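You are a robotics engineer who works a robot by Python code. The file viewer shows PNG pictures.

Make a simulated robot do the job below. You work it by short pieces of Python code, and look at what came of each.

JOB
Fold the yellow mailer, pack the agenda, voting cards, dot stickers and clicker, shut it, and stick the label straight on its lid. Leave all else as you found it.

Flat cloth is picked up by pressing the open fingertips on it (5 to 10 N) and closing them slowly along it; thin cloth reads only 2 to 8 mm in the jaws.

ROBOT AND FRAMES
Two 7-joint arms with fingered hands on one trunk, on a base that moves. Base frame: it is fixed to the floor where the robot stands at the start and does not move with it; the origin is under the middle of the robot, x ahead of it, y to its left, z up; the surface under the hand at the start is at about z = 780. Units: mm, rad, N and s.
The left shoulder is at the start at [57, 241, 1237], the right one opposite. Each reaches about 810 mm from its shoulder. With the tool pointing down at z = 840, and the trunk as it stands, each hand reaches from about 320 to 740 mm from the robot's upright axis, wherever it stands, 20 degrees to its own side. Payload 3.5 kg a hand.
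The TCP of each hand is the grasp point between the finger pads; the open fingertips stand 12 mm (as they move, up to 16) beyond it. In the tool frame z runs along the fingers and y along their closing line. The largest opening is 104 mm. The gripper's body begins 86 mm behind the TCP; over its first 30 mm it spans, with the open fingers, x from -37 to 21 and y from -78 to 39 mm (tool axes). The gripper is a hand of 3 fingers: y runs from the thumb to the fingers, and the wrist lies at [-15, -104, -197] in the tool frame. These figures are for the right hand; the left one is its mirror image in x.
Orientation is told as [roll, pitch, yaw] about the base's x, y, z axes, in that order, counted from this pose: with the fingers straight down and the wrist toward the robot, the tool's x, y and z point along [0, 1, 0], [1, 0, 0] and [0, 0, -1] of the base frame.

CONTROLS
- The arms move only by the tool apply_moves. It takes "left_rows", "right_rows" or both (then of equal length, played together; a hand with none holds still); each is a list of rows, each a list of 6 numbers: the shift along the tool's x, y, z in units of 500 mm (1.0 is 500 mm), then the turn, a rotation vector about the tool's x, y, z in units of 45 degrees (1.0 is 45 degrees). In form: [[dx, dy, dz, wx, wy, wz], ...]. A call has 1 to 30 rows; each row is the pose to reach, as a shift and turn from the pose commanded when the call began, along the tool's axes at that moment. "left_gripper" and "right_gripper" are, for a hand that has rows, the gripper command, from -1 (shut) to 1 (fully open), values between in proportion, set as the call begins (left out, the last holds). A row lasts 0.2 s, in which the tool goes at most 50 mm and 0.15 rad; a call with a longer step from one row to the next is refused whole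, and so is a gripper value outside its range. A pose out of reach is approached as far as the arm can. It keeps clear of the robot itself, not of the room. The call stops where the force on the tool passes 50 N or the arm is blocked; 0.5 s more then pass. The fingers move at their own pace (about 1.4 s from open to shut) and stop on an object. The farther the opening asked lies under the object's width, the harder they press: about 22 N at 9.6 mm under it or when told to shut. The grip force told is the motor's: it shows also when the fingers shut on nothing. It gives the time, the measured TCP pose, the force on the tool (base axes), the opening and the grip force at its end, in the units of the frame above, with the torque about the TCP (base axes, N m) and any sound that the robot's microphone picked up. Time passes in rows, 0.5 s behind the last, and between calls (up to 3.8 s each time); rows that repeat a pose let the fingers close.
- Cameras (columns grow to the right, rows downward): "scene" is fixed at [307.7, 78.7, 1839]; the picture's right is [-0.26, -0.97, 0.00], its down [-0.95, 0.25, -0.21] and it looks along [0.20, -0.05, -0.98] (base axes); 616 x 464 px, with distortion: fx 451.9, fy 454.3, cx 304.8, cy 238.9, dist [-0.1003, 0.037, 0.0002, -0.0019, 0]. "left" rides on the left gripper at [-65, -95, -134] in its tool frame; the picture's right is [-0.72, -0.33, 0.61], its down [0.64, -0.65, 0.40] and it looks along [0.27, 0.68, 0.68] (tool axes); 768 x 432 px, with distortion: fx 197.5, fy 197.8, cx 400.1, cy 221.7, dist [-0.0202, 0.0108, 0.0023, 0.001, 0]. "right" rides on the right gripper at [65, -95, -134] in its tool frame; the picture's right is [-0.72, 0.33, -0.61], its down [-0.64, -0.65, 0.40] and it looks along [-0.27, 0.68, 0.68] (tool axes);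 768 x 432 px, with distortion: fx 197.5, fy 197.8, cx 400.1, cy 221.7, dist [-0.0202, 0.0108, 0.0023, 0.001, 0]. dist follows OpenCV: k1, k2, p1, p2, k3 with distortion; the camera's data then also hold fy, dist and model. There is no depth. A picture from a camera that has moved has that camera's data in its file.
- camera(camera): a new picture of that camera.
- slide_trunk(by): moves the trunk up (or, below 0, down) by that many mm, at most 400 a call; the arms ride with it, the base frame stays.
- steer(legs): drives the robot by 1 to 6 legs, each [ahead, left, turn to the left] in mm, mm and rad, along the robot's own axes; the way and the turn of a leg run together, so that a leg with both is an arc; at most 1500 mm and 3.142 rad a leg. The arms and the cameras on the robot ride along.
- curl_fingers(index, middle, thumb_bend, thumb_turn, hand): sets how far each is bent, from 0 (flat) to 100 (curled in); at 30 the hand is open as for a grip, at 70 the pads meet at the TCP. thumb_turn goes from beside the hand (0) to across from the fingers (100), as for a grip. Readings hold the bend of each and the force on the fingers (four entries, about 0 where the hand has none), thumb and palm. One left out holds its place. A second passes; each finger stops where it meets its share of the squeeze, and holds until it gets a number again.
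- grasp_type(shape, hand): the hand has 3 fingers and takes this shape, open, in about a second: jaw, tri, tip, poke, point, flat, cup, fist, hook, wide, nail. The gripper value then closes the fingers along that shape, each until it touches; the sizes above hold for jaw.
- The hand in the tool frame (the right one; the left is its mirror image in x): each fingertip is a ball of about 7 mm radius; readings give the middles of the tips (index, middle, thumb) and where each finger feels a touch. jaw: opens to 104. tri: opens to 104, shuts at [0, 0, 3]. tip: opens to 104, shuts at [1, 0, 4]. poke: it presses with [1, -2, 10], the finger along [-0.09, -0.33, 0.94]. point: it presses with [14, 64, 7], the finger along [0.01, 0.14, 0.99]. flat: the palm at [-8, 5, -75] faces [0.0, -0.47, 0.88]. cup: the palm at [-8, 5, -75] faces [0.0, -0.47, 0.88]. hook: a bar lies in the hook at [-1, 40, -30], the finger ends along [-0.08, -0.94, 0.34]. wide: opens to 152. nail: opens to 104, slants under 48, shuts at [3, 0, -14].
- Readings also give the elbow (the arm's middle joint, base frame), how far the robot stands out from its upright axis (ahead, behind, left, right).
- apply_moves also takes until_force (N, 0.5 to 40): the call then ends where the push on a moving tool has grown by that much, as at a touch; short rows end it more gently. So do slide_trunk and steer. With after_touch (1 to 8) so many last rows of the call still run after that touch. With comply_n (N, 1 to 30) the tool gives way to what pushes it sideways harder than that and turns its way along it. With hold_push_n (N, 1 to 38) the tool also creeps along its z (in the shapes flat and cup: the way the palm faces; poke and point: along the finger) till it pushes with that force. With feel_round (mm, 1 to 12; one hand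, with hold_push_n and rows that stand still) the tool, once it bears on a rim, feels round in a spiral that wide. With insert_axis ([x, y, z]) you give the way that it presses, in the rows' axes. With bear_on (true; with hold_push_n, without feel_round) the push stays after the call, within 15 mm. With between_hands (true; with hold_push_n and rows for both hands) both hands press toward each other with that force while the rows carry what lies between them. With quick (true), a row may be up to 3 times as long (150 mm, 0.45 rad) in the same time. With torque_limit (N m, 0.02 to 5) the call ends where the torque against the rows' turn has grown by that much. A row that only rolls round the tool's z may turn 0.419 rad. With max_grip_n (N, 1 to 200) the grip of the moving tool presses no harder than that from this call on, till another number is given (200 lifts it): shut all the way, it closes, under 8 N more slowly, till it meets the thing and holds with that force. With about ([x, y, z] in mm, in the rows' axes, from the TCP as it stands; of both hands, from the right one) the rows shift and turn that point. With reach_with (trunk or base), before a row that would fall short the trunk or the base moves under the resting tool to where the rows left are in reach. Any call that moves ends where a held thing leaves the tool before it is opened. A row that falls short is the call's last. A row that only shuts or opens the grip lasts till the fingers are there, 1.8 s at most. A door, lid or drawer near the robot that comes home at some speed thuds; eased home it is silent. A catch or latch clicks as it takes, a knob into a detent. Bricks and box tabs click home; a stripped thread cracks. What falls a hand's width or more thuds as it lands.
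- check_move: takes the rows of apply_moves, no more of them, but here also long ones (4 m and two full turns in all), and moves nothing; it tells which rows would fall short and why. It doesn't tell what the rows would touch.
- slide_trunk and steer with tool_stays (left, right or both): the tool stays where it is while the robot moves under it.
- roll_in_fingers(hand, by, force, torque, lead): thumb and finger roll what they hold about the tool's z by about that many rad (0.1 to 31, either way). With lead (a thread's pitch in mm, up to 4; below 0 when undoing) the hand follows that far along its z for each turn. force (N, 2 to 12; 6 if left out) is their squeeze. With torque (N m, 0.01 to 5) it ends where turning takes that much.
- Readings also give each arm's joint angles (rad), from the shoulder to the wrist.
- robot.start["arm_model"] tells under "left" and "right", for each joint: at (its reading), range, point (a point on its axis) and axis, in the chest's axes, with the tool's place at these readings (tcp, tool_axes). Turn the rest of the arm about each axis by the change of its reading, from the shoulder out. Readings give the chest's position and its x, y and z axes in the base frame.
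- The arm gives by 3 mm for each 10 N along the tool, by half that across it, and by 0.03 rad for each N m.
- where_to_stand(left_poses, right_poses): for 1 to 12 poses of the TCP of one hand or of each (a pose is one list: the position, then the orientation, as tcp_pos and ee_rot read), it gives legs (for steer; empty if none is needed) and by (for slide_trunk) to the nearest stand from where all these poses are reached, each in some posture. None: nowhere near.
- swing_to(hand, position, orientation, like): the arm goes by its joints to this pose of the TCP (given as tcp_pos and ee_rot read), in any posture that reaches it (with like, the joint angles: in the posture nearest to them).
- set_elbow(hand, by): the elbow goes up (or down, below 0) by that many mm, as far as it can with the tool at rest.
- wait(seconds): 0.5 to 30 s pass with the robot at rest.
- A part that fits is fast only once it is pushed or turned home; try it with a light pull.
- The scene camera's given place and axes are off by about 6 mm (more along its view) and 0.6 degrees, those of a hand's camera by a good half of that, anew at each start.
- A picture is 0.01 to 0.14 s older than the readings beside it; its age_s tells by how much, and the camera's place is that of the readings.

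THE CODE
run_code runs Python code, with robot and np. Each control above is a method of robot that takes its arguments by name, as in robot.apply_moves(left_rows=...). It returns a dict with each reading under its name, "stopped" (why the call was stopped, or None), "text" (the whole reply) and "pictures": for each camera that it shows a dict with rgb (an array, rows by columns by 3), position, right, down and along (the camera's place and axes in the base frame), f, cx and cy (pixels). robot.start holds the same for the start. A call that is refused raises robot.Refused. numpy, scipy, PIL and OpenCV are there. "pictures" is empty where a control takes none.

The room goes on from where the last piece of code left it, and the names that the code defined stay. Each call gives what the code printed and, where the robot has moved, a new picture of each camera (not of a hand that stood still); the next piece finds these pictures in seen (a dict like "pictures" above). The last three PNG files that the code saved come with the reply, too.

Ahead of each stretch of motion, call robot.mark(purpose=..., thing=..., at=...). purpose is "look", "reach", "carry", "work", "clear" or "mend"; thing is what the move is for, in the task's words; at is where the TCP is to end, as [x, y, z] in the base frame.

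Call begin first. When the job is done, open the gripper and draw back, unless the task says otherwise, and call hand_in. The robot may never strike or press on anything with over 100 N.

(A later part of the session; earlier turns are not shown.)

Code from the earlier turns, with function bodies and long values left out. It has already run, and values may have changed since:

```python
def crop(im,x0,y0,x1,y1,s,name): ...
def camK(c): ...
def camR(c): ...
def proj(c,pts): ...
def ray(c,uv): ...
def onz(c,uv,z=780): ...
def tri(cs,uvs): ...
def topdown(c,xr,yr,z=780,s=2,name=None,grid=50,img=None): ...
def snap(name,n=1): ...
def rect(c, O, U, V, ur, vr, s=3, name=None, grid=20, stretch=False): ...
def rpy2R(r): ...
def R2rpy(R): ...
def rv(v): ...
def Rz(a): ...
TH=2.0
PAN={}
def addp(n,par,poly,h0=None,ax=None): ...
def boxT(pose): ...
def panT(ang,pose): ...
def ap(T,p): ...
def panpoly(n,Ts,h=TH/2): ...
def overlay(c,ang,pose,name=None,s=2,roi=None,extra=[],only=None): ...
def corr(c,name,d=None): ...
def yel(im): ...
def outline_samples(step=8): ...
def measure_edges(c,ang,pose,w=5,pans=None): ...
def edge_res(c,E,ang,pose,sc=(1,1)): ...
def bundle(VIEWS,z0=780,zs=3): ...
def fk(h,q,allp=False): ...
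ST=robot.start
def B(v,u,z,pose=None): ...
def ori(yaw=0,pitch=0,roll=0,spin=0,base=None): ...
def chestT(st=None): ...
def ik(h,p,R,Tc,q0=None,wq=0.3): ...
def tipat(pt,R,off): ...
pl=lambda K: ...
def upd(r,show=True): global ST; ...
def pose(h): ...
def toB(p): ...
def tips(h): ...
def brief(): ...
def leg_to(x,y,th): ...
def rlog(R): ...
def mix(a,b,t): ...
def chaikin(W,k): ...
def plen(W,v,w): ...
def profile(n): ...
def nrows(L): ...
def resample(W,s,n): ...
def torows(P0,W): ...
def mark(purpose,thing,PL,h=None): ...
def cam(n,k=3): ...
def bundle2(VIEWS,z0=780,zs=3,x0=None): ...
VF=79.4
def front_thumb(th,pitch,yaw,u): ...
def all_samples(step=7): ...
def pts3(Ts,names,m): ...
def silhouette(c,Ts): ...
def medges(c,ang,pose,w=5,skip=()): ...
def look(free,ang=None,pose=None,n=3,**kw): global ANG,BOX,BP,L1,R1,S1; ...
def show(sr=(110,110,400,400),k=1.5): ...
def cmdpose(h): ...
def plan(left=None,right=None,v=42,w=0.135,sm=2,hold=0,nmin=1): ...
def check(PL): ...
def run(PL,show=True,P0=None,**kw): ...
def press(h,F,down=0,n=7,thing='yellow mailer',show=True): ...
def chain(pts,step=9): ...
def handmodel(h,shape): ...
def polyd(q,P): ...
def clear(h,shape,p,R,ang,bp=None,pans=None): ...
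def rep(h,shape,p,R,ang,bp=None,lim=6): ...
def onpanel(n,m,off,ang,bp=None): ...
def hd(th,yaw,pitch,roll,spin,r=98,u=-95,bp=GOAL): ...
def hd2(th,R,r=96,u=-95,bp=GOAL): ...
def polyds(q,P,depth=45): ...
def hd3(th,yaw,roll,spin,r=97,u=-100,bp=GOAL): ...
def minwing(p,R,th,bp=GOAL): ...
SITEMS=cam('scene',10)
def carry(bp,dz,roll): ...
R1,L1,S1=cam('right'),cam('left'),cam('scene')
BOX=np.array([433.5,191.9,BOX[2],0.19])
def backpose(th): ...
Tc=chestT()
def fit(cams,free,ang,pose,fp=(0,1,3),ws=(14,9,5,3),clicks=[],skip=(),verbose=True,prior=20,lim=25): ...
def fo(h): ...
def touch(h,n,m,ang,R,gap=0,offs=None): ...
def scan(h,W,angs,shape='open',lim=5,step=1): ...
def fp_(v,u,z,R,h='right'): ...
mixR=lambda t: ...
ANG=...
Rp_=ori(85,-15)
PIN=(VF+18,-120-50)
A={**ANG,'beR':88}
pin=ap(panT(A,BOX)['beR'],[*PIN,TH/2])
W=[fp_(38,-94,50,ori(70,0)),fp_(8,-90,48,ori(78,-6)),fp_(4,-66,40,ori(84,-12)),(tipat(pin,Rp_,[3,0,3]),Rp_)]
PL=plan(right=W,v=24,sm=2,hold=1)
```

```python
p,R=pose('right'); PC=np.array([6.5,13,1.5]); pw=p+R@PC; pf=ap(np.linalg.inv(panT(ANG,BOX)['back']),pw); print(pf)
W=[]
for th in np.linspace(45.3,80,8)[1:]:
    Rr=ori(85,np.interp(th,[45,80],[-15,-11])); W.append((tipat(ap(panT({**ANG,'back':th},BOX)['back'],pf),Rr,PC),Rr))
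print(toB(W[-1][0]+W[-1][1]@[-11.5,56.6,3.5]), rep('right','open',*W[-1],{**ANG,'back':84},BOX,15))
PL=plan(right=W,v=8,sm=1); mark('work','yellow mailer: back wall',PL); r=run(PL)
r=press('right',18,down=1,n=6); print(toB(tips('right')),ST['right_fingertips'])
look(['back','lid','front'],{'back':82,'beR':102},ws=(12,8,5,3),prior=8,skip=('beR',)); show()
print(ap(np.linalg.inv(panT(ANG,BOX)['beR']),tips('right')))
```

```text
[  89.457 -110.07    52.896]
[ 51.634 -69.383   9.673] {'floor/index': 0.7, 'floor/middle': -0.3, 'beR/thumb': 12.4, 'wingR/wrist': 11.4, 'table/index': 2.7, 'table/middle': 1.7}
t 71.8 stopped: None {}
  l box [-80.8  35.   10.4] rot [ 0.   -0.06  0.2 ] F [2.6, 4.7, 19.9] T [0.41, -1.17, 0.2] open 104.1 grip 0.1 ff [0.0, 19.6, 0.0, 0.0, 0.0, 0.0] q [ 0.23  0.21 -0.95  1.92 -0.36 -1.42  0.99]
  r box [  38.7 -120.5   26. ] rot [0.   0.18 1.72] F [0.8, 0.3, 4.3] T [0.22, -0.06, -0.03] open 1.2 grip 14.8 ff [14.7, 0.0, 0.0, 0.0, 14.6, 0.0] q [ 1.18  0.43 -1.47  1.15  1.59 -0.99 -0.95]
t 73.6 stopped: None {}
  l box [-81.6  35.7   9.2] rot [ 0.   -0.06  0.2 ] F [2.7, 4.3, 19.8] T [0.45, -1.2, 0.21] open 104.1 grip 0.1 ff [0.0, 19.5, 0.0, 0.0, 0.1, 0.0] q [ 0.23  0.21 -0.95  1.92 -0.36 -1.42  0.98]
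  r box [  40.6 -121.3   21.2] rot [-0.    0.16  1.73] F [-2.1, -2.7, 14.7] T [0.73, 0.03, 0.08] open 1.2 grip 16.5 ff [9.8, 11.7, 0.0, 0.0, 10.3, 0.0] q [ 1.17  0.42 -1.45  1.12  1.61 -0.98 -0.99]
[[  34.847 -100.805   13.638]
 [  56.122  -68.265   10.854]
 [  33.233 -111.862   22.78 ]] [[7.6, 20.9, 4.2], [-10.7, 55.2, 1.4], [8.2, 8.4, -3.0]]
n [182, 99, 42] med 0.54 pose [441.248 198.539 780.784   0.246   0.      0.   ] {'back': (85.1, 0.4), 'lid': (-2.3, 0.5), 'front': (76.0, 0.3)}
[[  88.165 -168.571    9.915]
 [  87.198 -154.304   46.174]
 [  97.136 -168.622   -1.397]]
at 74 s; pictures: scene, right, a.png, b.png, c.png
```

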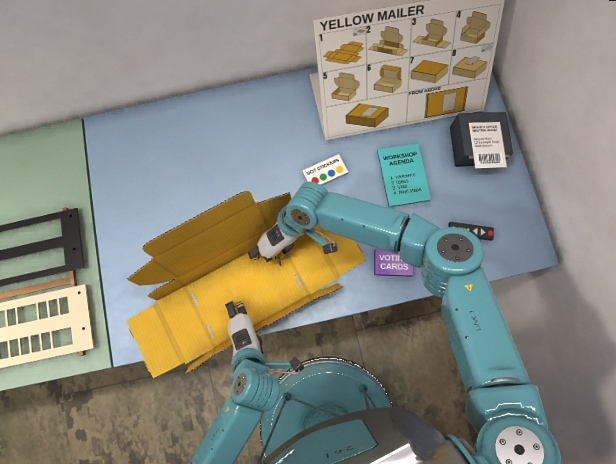

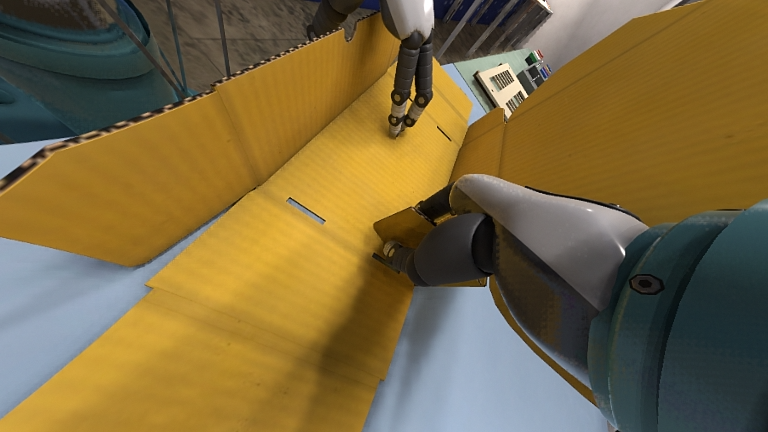

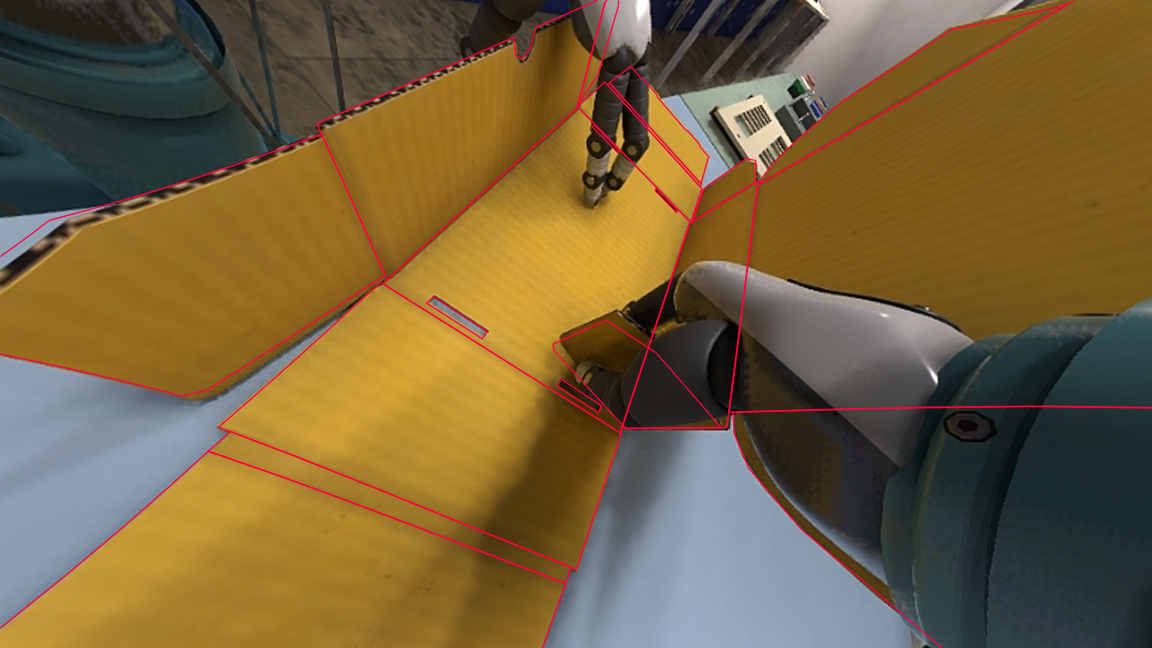

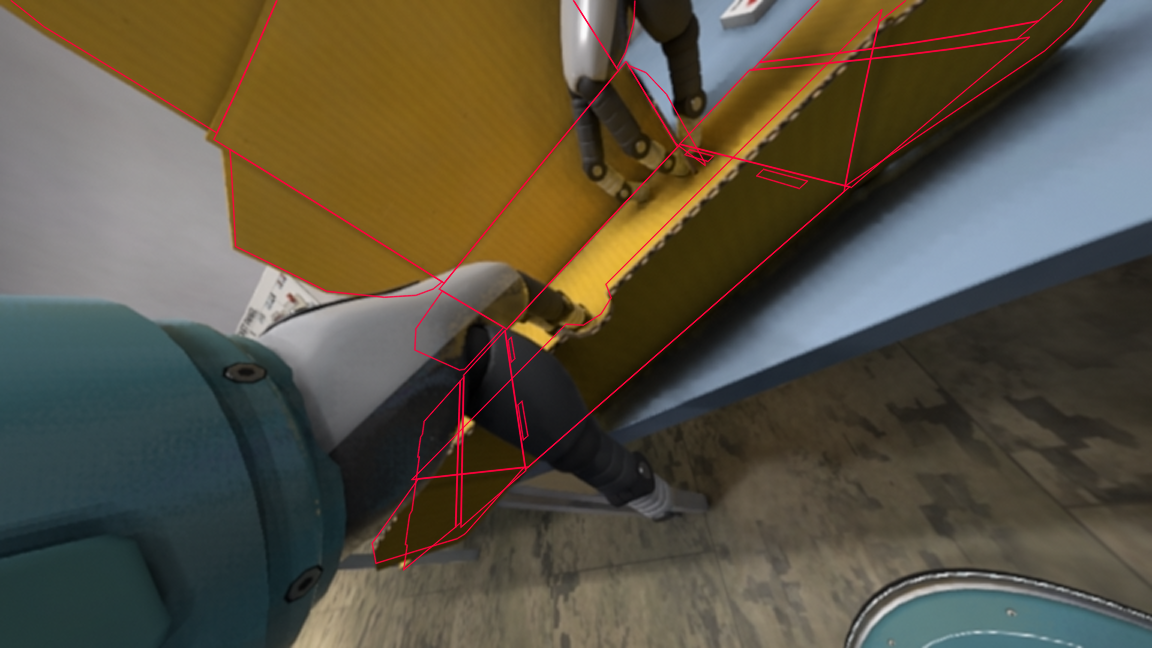

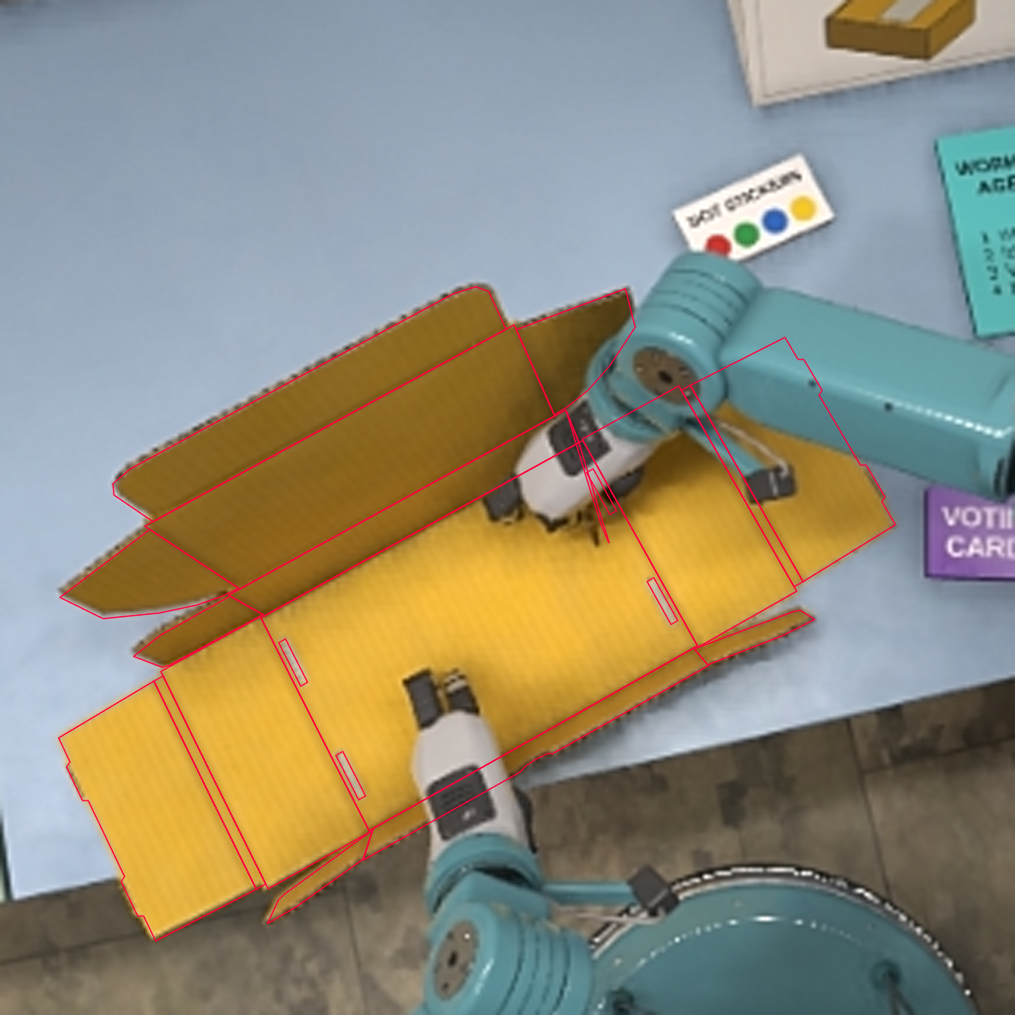

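```python
ANG.update(beL=0,beR=104,lid=-1,back=84.5)
RE=ori(-75,0)
def fpl(v,u,z,R): return fp_(v,u,z,R,'left')
Wa=[(B(-80,36,60),ori(-2,0)),(B(-70,60,112),ori(-15,0)),fpl(30,190,105,ori(-55,0)),fpl(85,222,62,RE),fpl(108,205,46,RE),fpl(103,178,45,RE)]
PLa=plan(left=Wa,sm=2); print(check(PLa)); scan('left',PLa['left'],ANG,lim=6)
phs=list(np.arange(0,149,12))+[150]
Wb=[touch('left','beL',(VF+42,120+55),{**ANG,'beL':ph},RE) for ph in phs]
scan('left',Wb,[{**ANG,'beL':ph} for ph in phs],lim=6)
print(check({'left':PLa['left']+Wb}))
```

```text
14 rows; every row is in reach
   0 {'front/thumb': 4.7}
   12 {'beL/index': 3.2}
   13 {'beL/index': -2.1}
   0 {'beL/index': -6.2}
   1 {'beL/index': -5.7}
   2 {'beL/index': -4.8}
   3 {'beL/index': -3.7}
   4 {'beL/index': -2.7}
   5 {'beL/index': -2.5}
   6 {'beL/index': -2.2}
   7 {'beL/index': -1.9, 'beL/middle': 3.6}
   8 {'beL/index': -1.5, 'beL/middle': 0.3}
   9 {'beL/index': -0.2, 'beL/middle': -2.1}
   10 {'beL/index': 3.8, 'beL/middle': -1.8}
   11 {'beL/middle': -1.4}
   12 {'beL/middle': -1.0}
   13 {'beL/middle': -0.8}
28 rows; every row is in reach
at 74 s; pictures: scene
```

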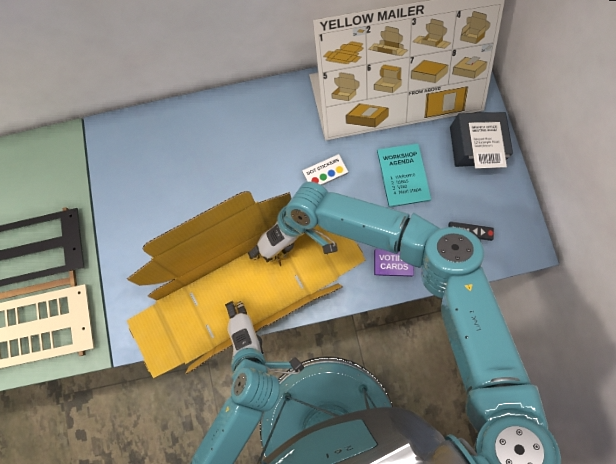

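```python
Wa[-2]=fpl(113,207,46,RE); Wa[-1]=fpl(110,180,45,RE)
PL=plan(left=Wa,sm=2); mark('reach','yellow mailer: left back ear',PL); r=run(PL)
PL=plan(left=Wb,v=22,sm=1); mark('work','yellow mailer: left back ear',PL); r=run(PL)
look(['back','lid','front'],{'beL':148},ws=(8,5,3),prior=8,skip=('beR','beL')); show()
```

```text
t 77.7 stopped: None {}
  l box [ 90.4 237.9  41.4] rot [-0.02  0.01 -1.07] F [0.2, 0.2, 0.3] T [-0.01, -0.02, 0.02] open 103.5 grip 0.0 ff [0.0, 0.0, 0.1, 0.0, 0.0, 0.0] q [ 0.83  0.54 -0.63  1.04  1.37 -1.26 -1.18]
  r box [  40.1 -118.4   20.5] rot [-0.    0.16  1.73] F [-3.0, -0.6, 18.1] T [0.96, 0.08, 0.13] open 1.4 grip 17.4 ff [8.8, 16.4, 0.0, 0.0, 9.4, 0.0] q [ 1.16  0.42 -1.45  1.13  1.61 -0.98 -1.  ]
t 80.0 stopped: None {}
  l box [ 25.7 134.8  50.1] rot [-0.    0.   -1.06] F [-0.8, 1.5, -0.6] T [0.0, 0.0, -0.02] open 102.0 grip 0.1 ff [0.0, 0.7, 0.1, 0.1, 0.0, 0.0] q [ 0.66  0.53 -0.69  1.52  1.17 -1.18 -0.76]
  r box [  40.1 -118.4   20.5] rot [-0.01  0.16  1.73] F [-2.3, -1.9, 17.7] T [0.94, 0.11, 0.19] open 1.4 grip 17.5 ff [8.8, 16.4, 0.1, 0.0, 9.5, 0.0] q [ 1.16  0.42 -1.45  1.13  1.61 -0.98 -1.  ]
n [164, 90, 113] med 0.45 pose [442.649 197.674 780.784   0.241   0.      0.   ] {'back': (86.3, 0.3), 'lid': (-4.3, 0.5), 'front': (75.2, 0.2)}
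at 80 s; pictures: scene, left, a.png, b.png, c.png
```

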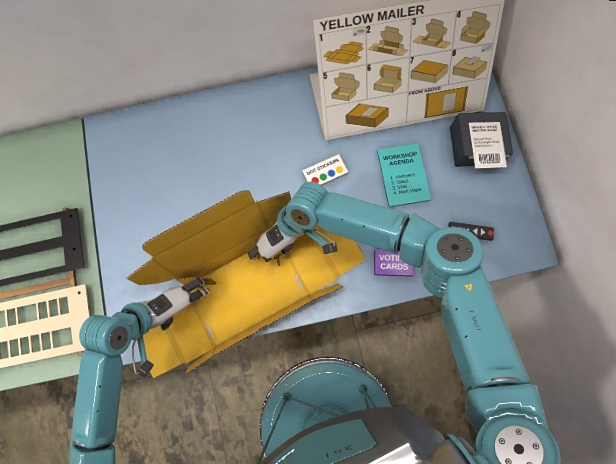

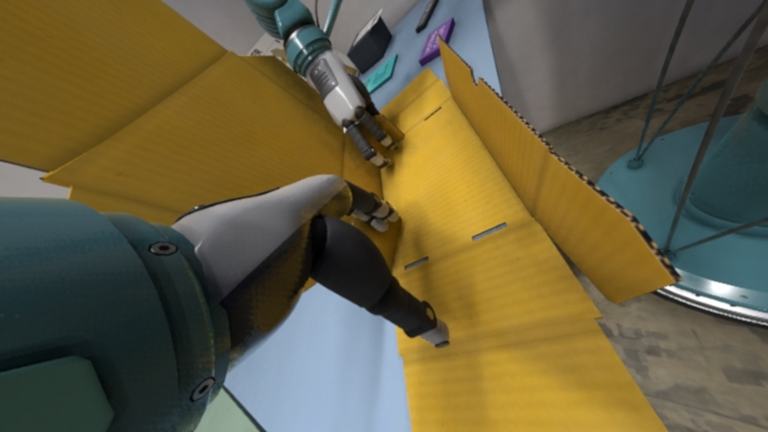

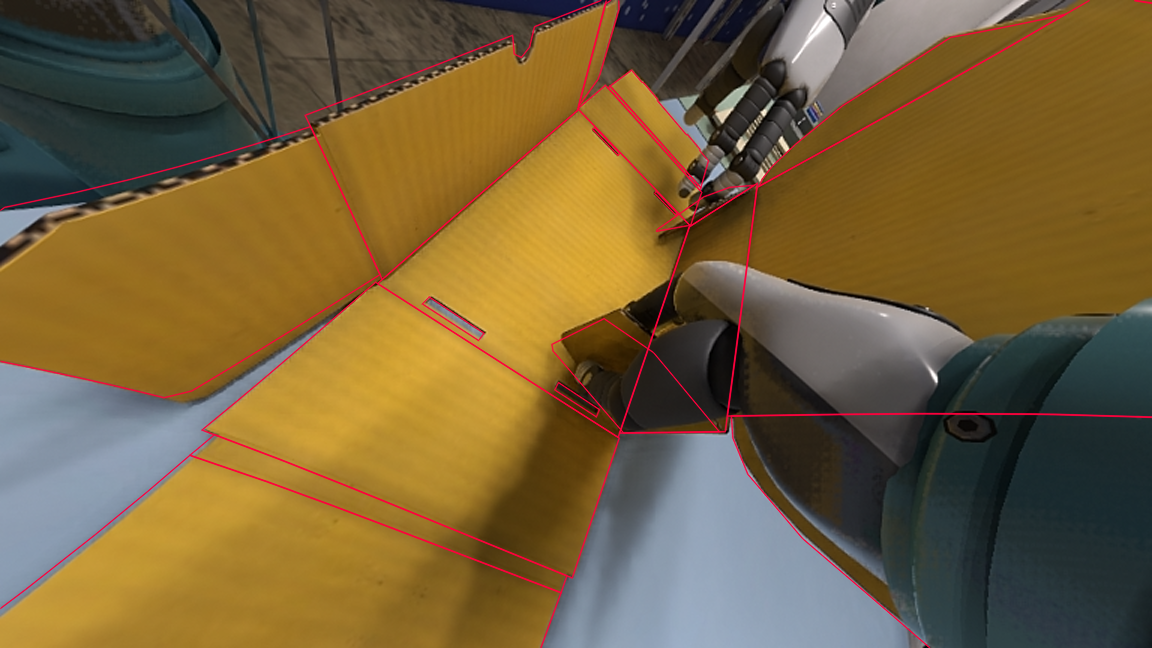

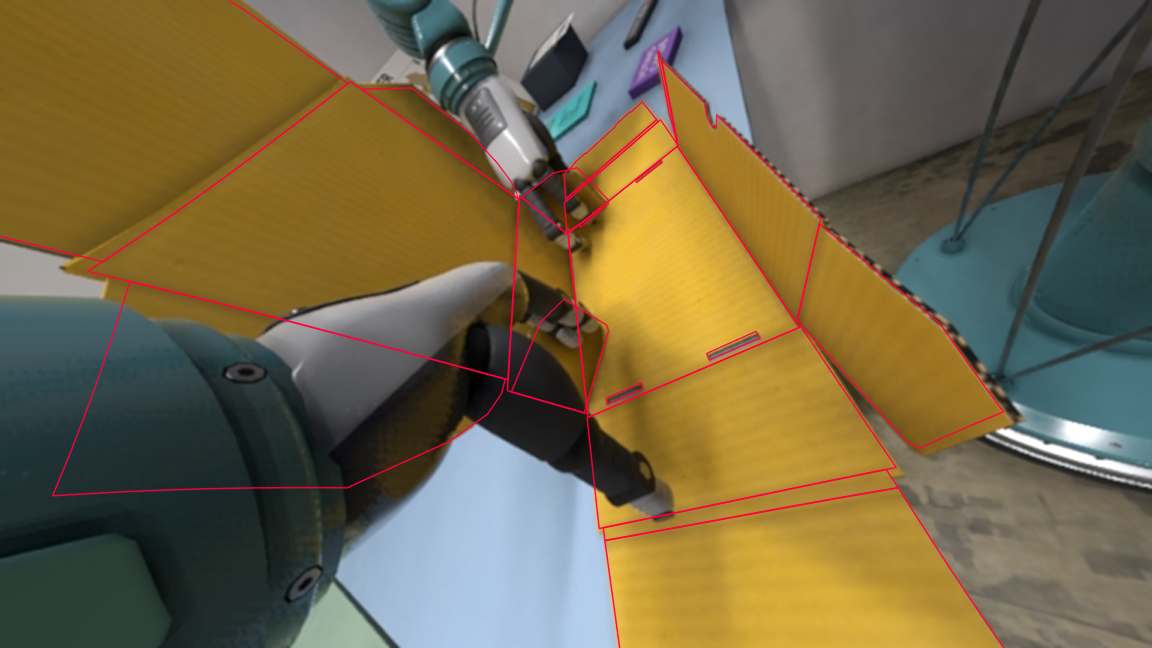

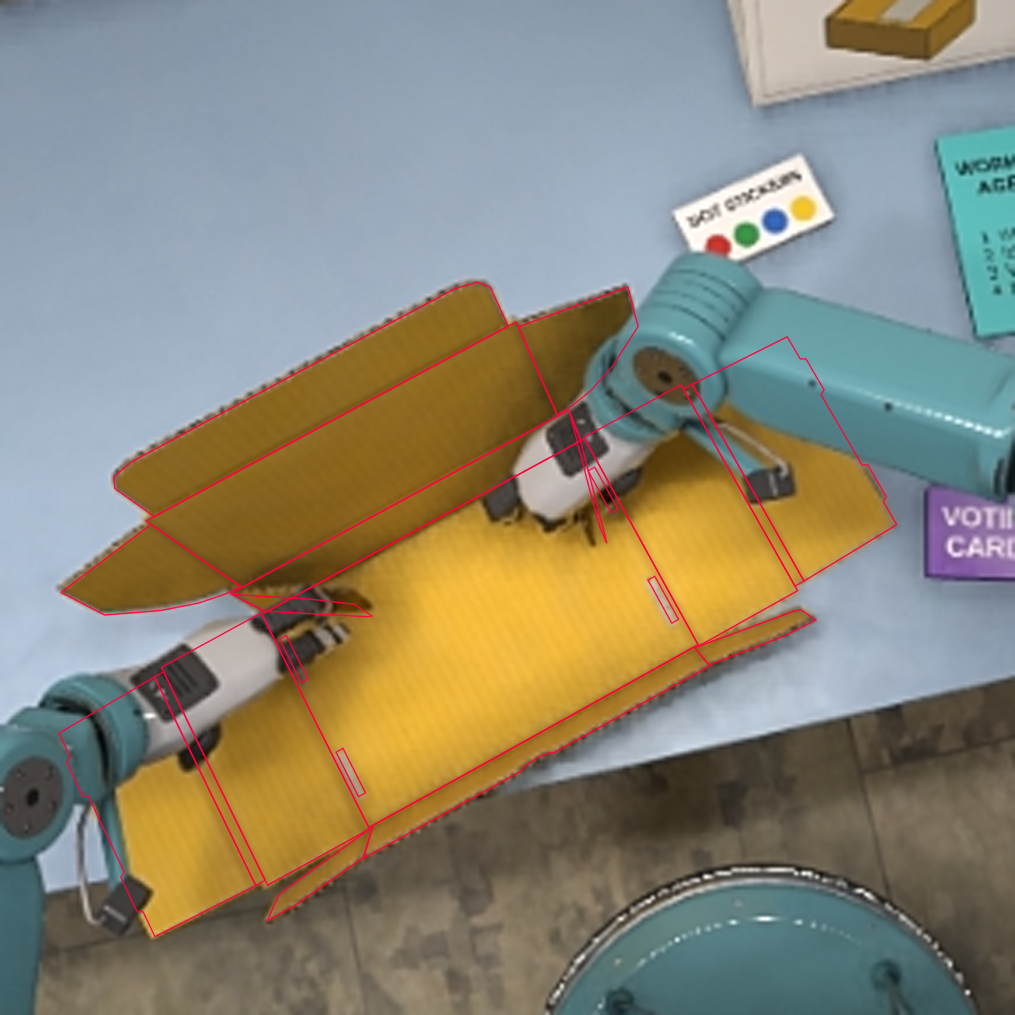

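```python
BOX=np.array([441.6,198.0,BOX[2],0.244]); ANG.update(front=76.5,back=85,lid=-2)
Wr=[touch('left','beL',(VF+42,120+55),{**ANG,'beL':ph},RE,gap=g) for ph,g in ((130,0),(105,0),(80,2))]
RF=ori(-70,0)
Wa=Wr+[fpl(0,185,44,RE),fpl(-60,222,42,RF),fpl(-118,222,38,RF),fpl(-132,200,35,RF),fpl(-126,180,34,RF)]
PLa=plan(left=Wa,sm=2,v=36); scan('left',PLa['left'][3:],{**ANG,'beL':80},lim=5)
phs=list(np.arange(-4,149,12))+[152]; fw=lambda ph:np.interp(ph,[-4,15,60,100,150],[78,86,84,77,72])
Wb=[touch('left','feL',(-VF-32,120+55),{**ANG,'feL':ph,'front':fw(ph)},RF) for ph in phs]
scan('left',Wb,[{**ANG,'feL':ph,'beL':80,'front':fw(ph)} for ph in phs],lim=5)
print(check({'left':PLa['left']+Wb}))
```

```text
0 {'feL/middle': -8.7}
   1 {'feL/middle': -4.6}
   2 {'feL/middle': -3.1}
   3 {'feL/middle': -3.0}
   4 {'feL/middle': -3.2}
   5 {'feL/index': 2.1, 'feL/middle': -3.2}
   6 {'feL/index': -1.6, 'feL/middle': -3.1}
   7 {'feL/index': -2.0, 'feL/middle': 0.2}
   8 {'feL/index': -1.7, 'feL/middle': 4.1}
   9 {'feL/index': -1.2}
   10 {'feL/index': -0.6}
   11 {'feL/index': 0.0}
   12 {'feL/index': 0.0}
   13 {'feL/index': 0.0}
24 rows; every row is in reach
at 80 s; pictures: scene
```

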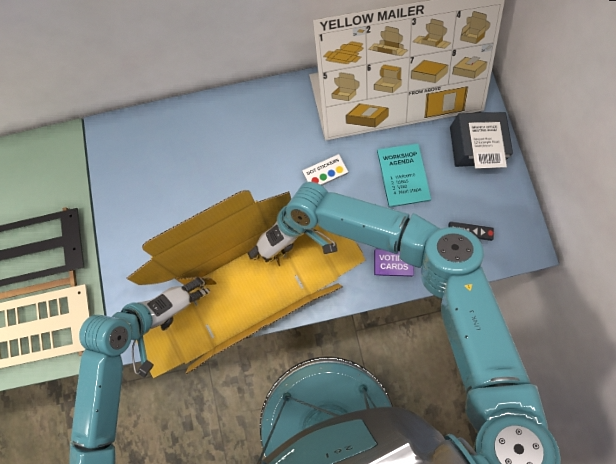

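```python
mark('reach','yellow mailer: left front ear',PLa); r=run(PLa)
PL=plan(left=Wb,v=22,sm=1); mark('work','yellow mailer: left front ear',PL); r=run(PL)
look(['front','beL'],{'beL':80,'feL':148,'front':72},ws=(10,8,5,3),prior=8,skip=('beR','feL')); show()
```

```text
t 82.7 stopped: None {}
  l box [-148.5  232.7   38.8] rot [ 0.    0.   -0.98] F [0.4, -0.1, -1.0] T [-0.01, -0.01, 0.02] open 101.6 grip 0.0 ff [0.0, 0.0, 0.0, 0.0, 0.1, 0.1] q [-0.04  1.06 -0.43  2.15  1.17 -0.86 -0.6 ]
  r box [  40.2 -117.6   20.5] rot [-0.01  0.16  1.73] F [-2.2, -2.3, 18.2] T [0.94, 0.04, 0.17] open 1.4 grip 17.3 ff [8.9, 16.5, 0.0, 0.0, 9.4, 0.0] q [ 1.16  0.42 -1.45  1.13  1.61 -0.98 -1.  ]
t 85.4 stopped: None {}
  l box [-72.3 134.   44.9] rot [ 0.    0.   -0.98] F [0.1, 0.6, 0.5] T [0.03, 0.0, 0.04] open 103.7 grip 0.1 ff [0.6, 0.0, 0.1, 0.0, 0.0, 0.0] q [ 0.37  0.68 -0.65  1.97  0.97 -1.12 -0.45]
  r box [  41.  -118.4   21.1] rot [-0.01  0.16  1.72] F [-2.4, -0.8, 18.0] T [1.0, 0.06, 0.07] open 1.4 grip 17.5 ff [8.9, 16.0, 0.0, 0.0, 9.4, 0.0] q [ 1.16  0.42 -1.45  1.13  1.61 -0.98 -0.99]
n [182, 78, 70] med 0.6 pose [446.169 201.95  780.784   0.208   0.      0.   ] {'front': (69.4, 0.3), 'beL': (75.8, 2.4)}
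at 85 s; pictures: scene, left, a.png, b.png, c.png
```

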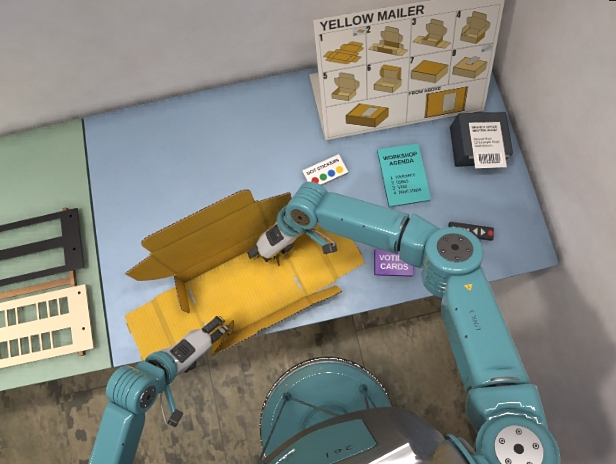

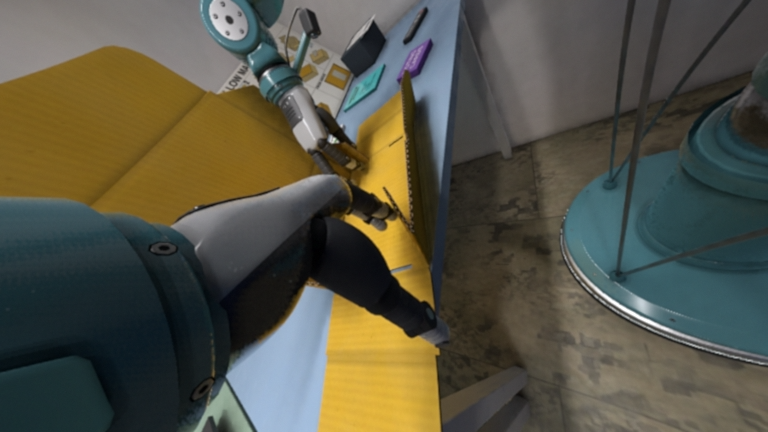

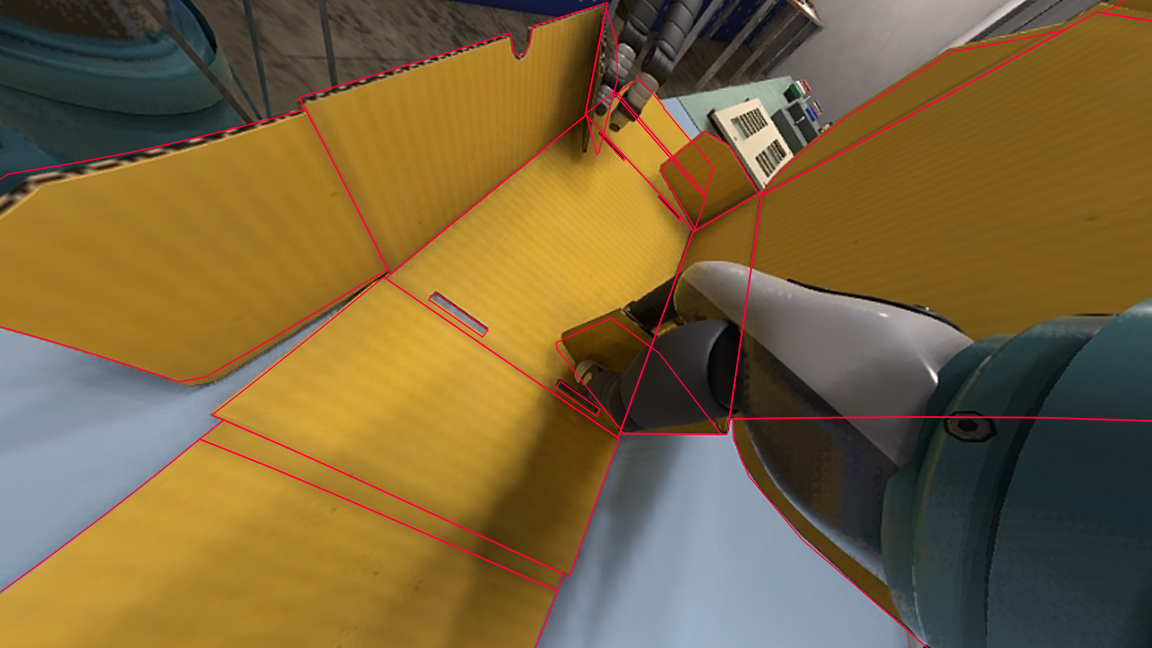

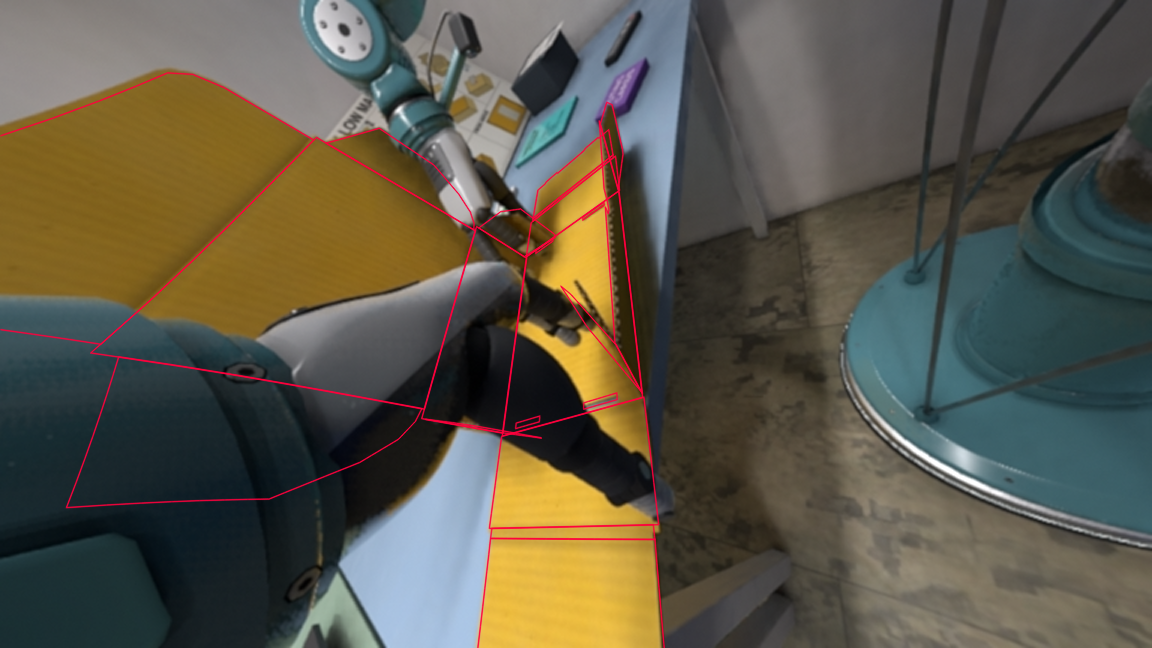

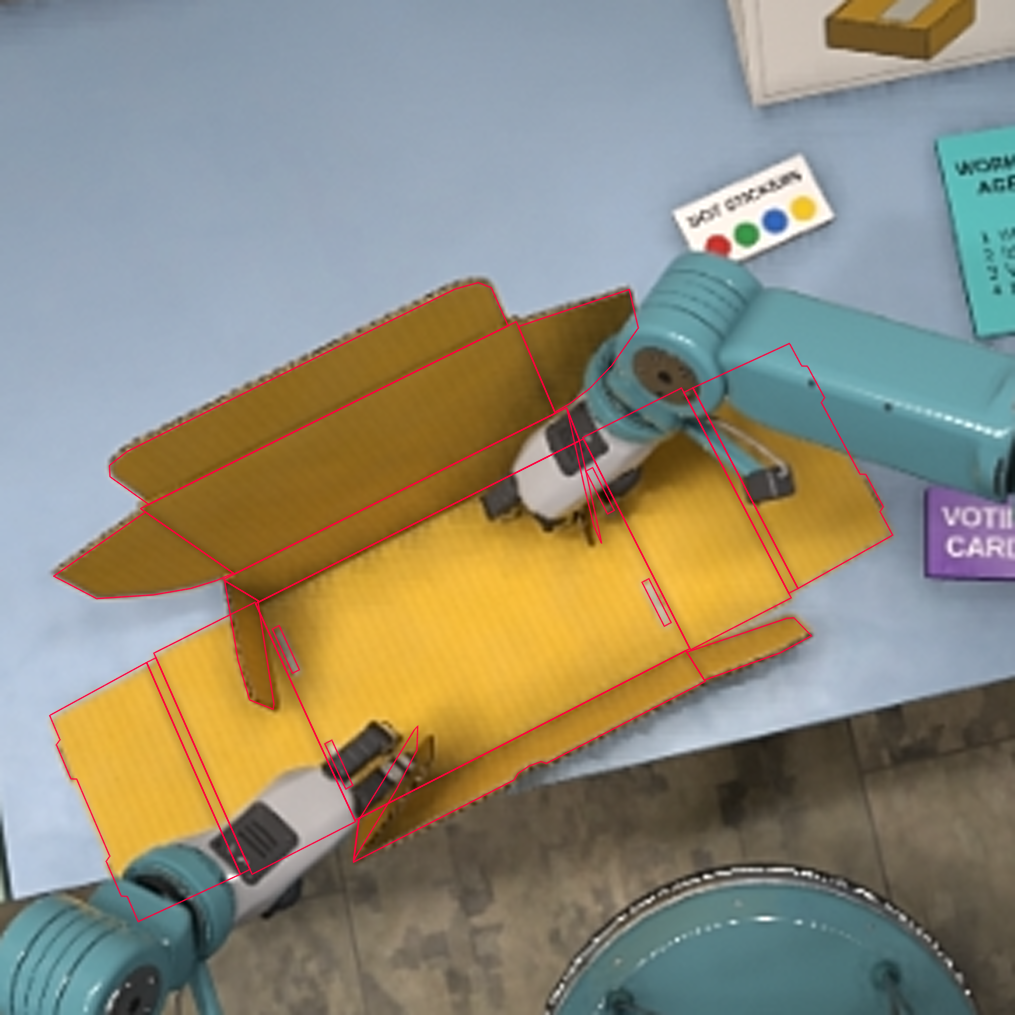

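```python
rect(S1,B(0,0,0),Rz(BOX[3])@[0,1,0],Rz(BOX[3])@[1,0,0],(120,360),(-140,20),4,'a.png',10)
rect(SITEMS,B(0,0,0),Rz(BOX[3])@[0,1,0],Rz(BOX[3])@[1,0,0],(120,360),(-140,20),4,'b.png',10)
def contact(h,n,m,ang,R,gap=0,shape='open'):
    S,N=handmodel(h,shape); k=(N=='index')|(N=='middle'); c=np.mean(fo(h),0); Ts=panT(ang,BOX); Ti=np.linalg.inv(Ts[n])
    for off in np.arange(-45,0,0.5):
        p=tipat(ap(Ts[n],[m[0],m[1],TH/2+off]),R,c)
        if (polyd(PAN[n]['poly'],ap(Ti,p+S[k,:3]@R.T))-S[k,3]).min()<gap: break
    return p,R
def sideang(S,b,a): return {'side'+S:b,'strip'+S:min(a*0.75,a/2+25,90) if a<170 else 90,'in'+S:a-(min(a*0.75,a/2+25,90) if a<170 else 90)}
A0={**ANG,'feL':80,'beL':80,'front':72}
KF=[(0,0,-68,265,50,-65),(8,1,-67,264,50,-65),(16,2,-60,263,47,-67),(30,3,-45,262,42,-72),(45,3,-30,261,35,-77),(60,3,-18,260,27,-81),(75,3,-8,260,18,-84),(90,4,0,259,10,-86),(92,25,4,258,8,-86),(92,45,6,257,5,-86),(91,62,8,256,3,-86)]
Wf=[contact('left','inL',(v,u),{**A0,**sideang('L',b,a)},ori(yaw,pt)) for b,a,v,u,pt,yaw in KF]
q=np.array(ST['left_joint angles'])
for k,(p,R) in zip(KF,Wf):
    q,e,el,w=ik('left',p,R,Tc,q); print(k[:2],round(e,1),q.round(2),toB(p+np.array([[-5.6,58.5,3],[11.4,58.5,4],[0,-59,2]])@R.T).round().tolist(),toB(w).round(),toB(el).round(),{a:b for a,b in rep('left','open',p,R,{**A0,**sideang('L',*k[:2])},BOX,5).items() if 'table' not in a})
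```

```text
(0, 0) 7.8 [ 0.46  0.49 -0.11  0.2   2.13 -1.68 -2.45] [[-76.0, 262.0, -20.0], [-60.0, 269.0, -20.0], [-103.0, 334.0, -109.0]] [-171.  500.   -6.] [-286.  374.  216.] {'inL/index': 4.2, 'inL/middle': -0.2}
(8, 1) 0.0 [ 0.31  0.47  0.13  0.53  1.99 -1.67 -2.25] [[-75.0, 262.0, 6.0], [-59.0, 269.0, 5.0], [-102.0, 334.0, -84.0]] [-165.  505.   10.] [-324.  377.  201.] {'inL/index': 0.7, 'inL/middle': -0.2}
(16, 2) 0.0 [ 0.22  0.5   0.14  0.79  1.98 -1.59 -2.08] [[-68.0, 260.0, 25.0], [-52.0, 266.0, 24.0], [-94.0, 337.0, -61.0]] [-149.  505.   42.] [-347.  384.  198.] {'inL/index': -0.4, 'inL/middle': 1.9}
(30, 3) 0.0 [ 0.2   0.58  0.05  1.05  1.99 -1.51 -1.87] [[-53.0, 248.0, 61.0], [-37.0, 252.0, 60.0], [-75.0, 333.0, -17.0]] [-112.  497.  101.] [-353.  402.  208.] {'inL/index': -0.0, 'inL/middle': 1.9}
(45, 3) 0.0 [ 0.25  0.67 -0.08  1.25  1.95 -1.43 -1.68] [[-38.0, 226.0, 93.0], [-21.0, 230.0, 92.0], [-54.0, 322.0, 26.0]] [-74. 473. 163.] [-342.  422.  226.] {'inL/index': -0.2, 'inL/middle': 1.8}
(60, 3) 0.0 [ 0.36  0.76 -0.25  1.42  1.89 -1.34 -1.48] [[-26.0, 198.0, 117.0], [-9.0, 200.0, 116.0], [-37.0, 302.0, 64.0]] [-43. 434. 221.] [-321.  438.  247.] {'inL/index': -0.4, 'inL/middle': 1.1}
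(75, 3) 0.0 [ 0.54  0.82 -0.47  1.55  1.8  -1.27 -1.27] [[-16.0, 164.0, 133.0], [1.0, 165.0, 132.0], [-22.0, 276.0, 97.0]] [-18. 382. 273.] [-290.  447.  272.] {'inL/index': -0.2, 'inL/middle': 0.7}
(90, 4) 0.0 [ 0.76  0.82 -0.73  1.61  1.7  -1.22 -1.07] [[-8.0, 127.0, 138.0], [9.0, 128.0, 137.0], [-11.0, 243.0, 118.0]] [ -1. 323. 307.] [-254.  442.  295.] {'inL/index': -0.5, 'inL/middle': 0.5}
(92, 25) 0.0 [ 0.85  0.79 -0.85  1.62  1.66 -1.17 -0.99] [[-4.0, 101.0, 134.0], [13.0, 102.0, 133.0], [-7.0, 218.0, 118.0]] [  3. 291. 309.] [-237.  434.  302.] {'inL/index': -0.2, 'inL/middle': 0.2}
(92, 45) 0.0 [ 0.92  0.76 -0.96  1.62  1.61 -1.14 -0.91] [[-2.0, 84.0, 124.0], [15.0, 85.0, 123.0], [-5.0, 201.0, 114.0]] [  6. 265. 309.] [-224.  425.  307.] {'inL/index': -0.0, 'inL/middle': 0.0}
(91, 62) 0.0 [ 0.95  0.73 -1.03  1.6   1.58 -1.12 -0.88] [[-0.0, 75.0, 112.0], [17.0, 76.0, 111.0], [-3.0, 193.0, 107.0]] [  8. 249. 303.] [-215.  417.  309.] {'inL/index': 0.2, 'inL/middle': -0.2}
at 85 s; pictures: a.png, b.png
```

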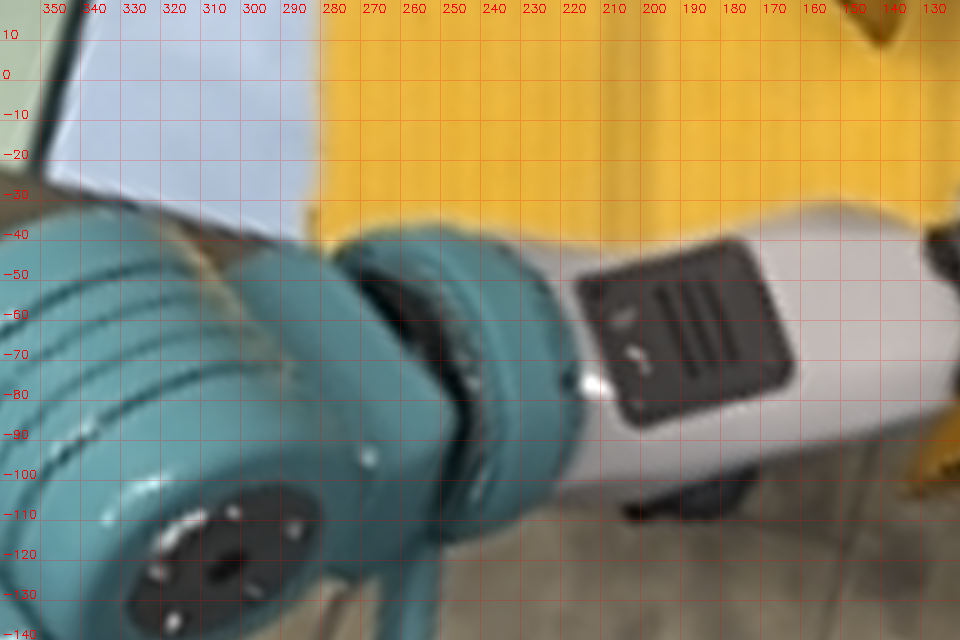

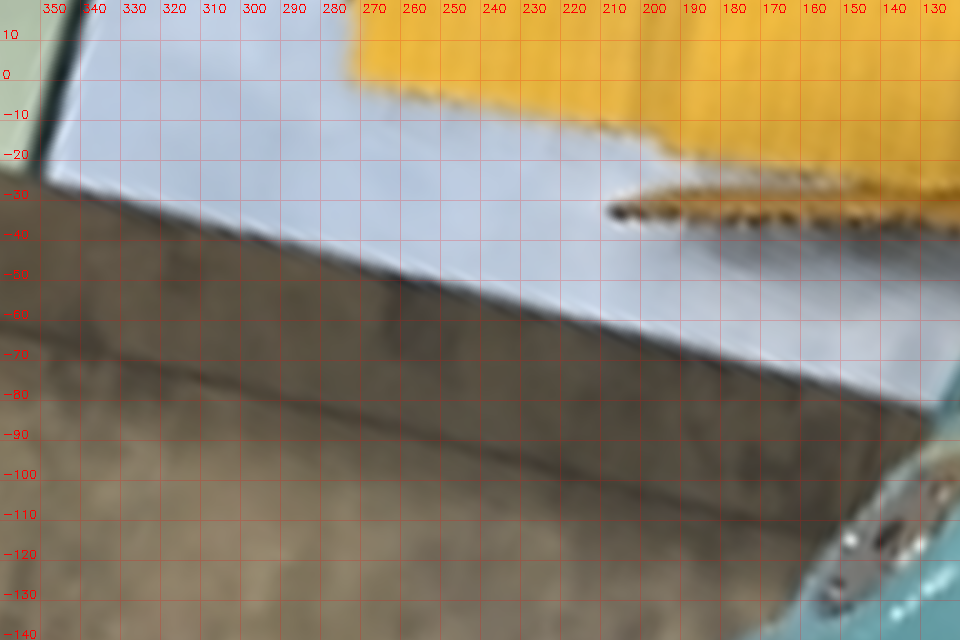

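```python
KF=[(0,0,-69,264,40,-55),(8,1,-68,265,40,-55),(16,2,-62,265,40,-59),(30,3,-47,263,38,-68),(45,3,-32,261,33,-75),(60,3,-19,260,26,-80),(75,3,-8,260,18,-84),(90,4,0,259,10,-86),(92,25,4,258,8,-86),(92,45,6,257,5,-86),(91,62,8,256,3,-86)]
Wf=[contact('left','inL',(v,u),{**A0,**sideang('L',b,a)},ori(yaw,pt)) for b,a,v,u,pt,yaw in KF]
Rs=Wf[0][1]; t0=toB(Wf[0][0]+Rs@np.mean(fo('left'),0)); print(t0,toB(Wf[0][0]+np.array(fo('left'))@Rs.T))
Wr=[touch('left','feL',(-VF-32,120+55),{**ANG,'feL':ph,'front':71},RF,gap=g) for ph,g in ((130,0),(105,0),(80,3))]
Wa=Wr+[fpl(-50,220,48,ori(-64,15)),fpl(-82,300,32,ori(-56,34)),fpl(-92,300,-22,Rs),fpl(-80,280,t0[2]-7,Rs),fpl(t0[0],t0[1],t0[2]-5,Rs)]
PLa=plan(left=Wa,sm=2,v=34)
def tabledist(h,shape,p,R):
    S,N=handmodel(h,shape); W=p+S[:,:3]@R.T; dx=np.clip((337.5+0.043*(175*0+W[:,1]-175))-W[:,0],0,None); dz=np.clip(W[:,2]-BOX[2],0,None)
    return round(float((np.hypot(dx,dz)-S[:,3]).min()),1)
print([tabledist('left','open',*w) for w in PLa['left']+Wf])
for i,w in enumerate(PLa['left'][3:]): print(i,{a:b for a,b in rep('left','open',*w,A0,BOX,6).items() if 'table' not in a},end='; ')
print(); print(check({'left':PLa['left']+Wf}))
```

```text
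[-69. 264. -26.] [[-76.147 259.388 -25.617]
 [-61.853 268.612 -26.383]]
[37.3, 41.6, 41.0, 40.7, 39.9, 36.8, 35.7, 37.3, 39.0, 37.2, 20.5, 12.1, 12.1, 11.8, 18.5, 50.7, 35.1, 58.6, 89.6, 110.9, 111.0, 106.8, 99.0]
0 {}; 1 {}; 2 {}; 3 {}; 4 {}; 5 {}; 6 {}; 7 {}; 8 {'inL/middle': 3.5}; 
23 rows; every row is in reach
at 85 s; pictures: scene
```

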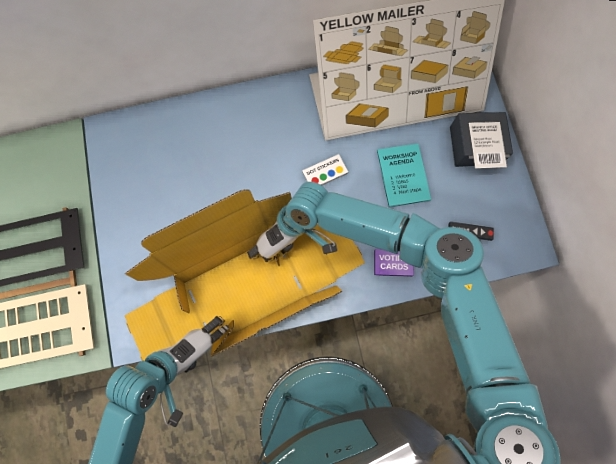

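```python
mark('reach','yellow mailer: left side wall',PLa); r=run(PLa)
look(['front','beL','feL','back'],{'beL':78,'feL':80,'front':72},ws=(10,8,5,3),prior=8,skip=('beR',)); show(); print(toB(tips('left')))
```

```text
t 88.3 stopped: None {}
  l box [-99.3 299.2 -67.1] rot [-0.   -0.71 -0.75] F [0.4, 0.4, 0.0] T [0.0, -0.02, 0.02] open 101.1 grip 0.1 ff [0.1, 0.2, 0.1, 0.1, 0.0, 0.1] q [ 0.01  0.53 -0.    0.95  2.19 -1.23 -2.14]
  r box [  40.  -119.9   21.1] rot [-0.01  0.16  1.72] F [-2.1, -1.5, 17.7] T [0.97, 0.06, 0.07] open 1.4 grip 17.5 ff [8.9, 16.2, 0.0, 0.0, 9.2, 0.1] q [ 1.16  0.42 -1.45  1.13  1.61 -0.98 -0.99]
n [194, 99, 135] med 0.56 pose [445.404 201.9   780.784   0.211   0.      0.   ] {'front': (69.9, 0.3), 'beL': (75.4, 1.8), 'feL': (83.5, 2.8), 'back': (85.4, 0.1)}
[[ -76.82   258.556  -30.594]
 [ -61.476  265.707  -31.945]
 [-122.601  335.342 -107.86 ]]
at 88 s; pictures: scene, left, a.png, b.png, c.png
```

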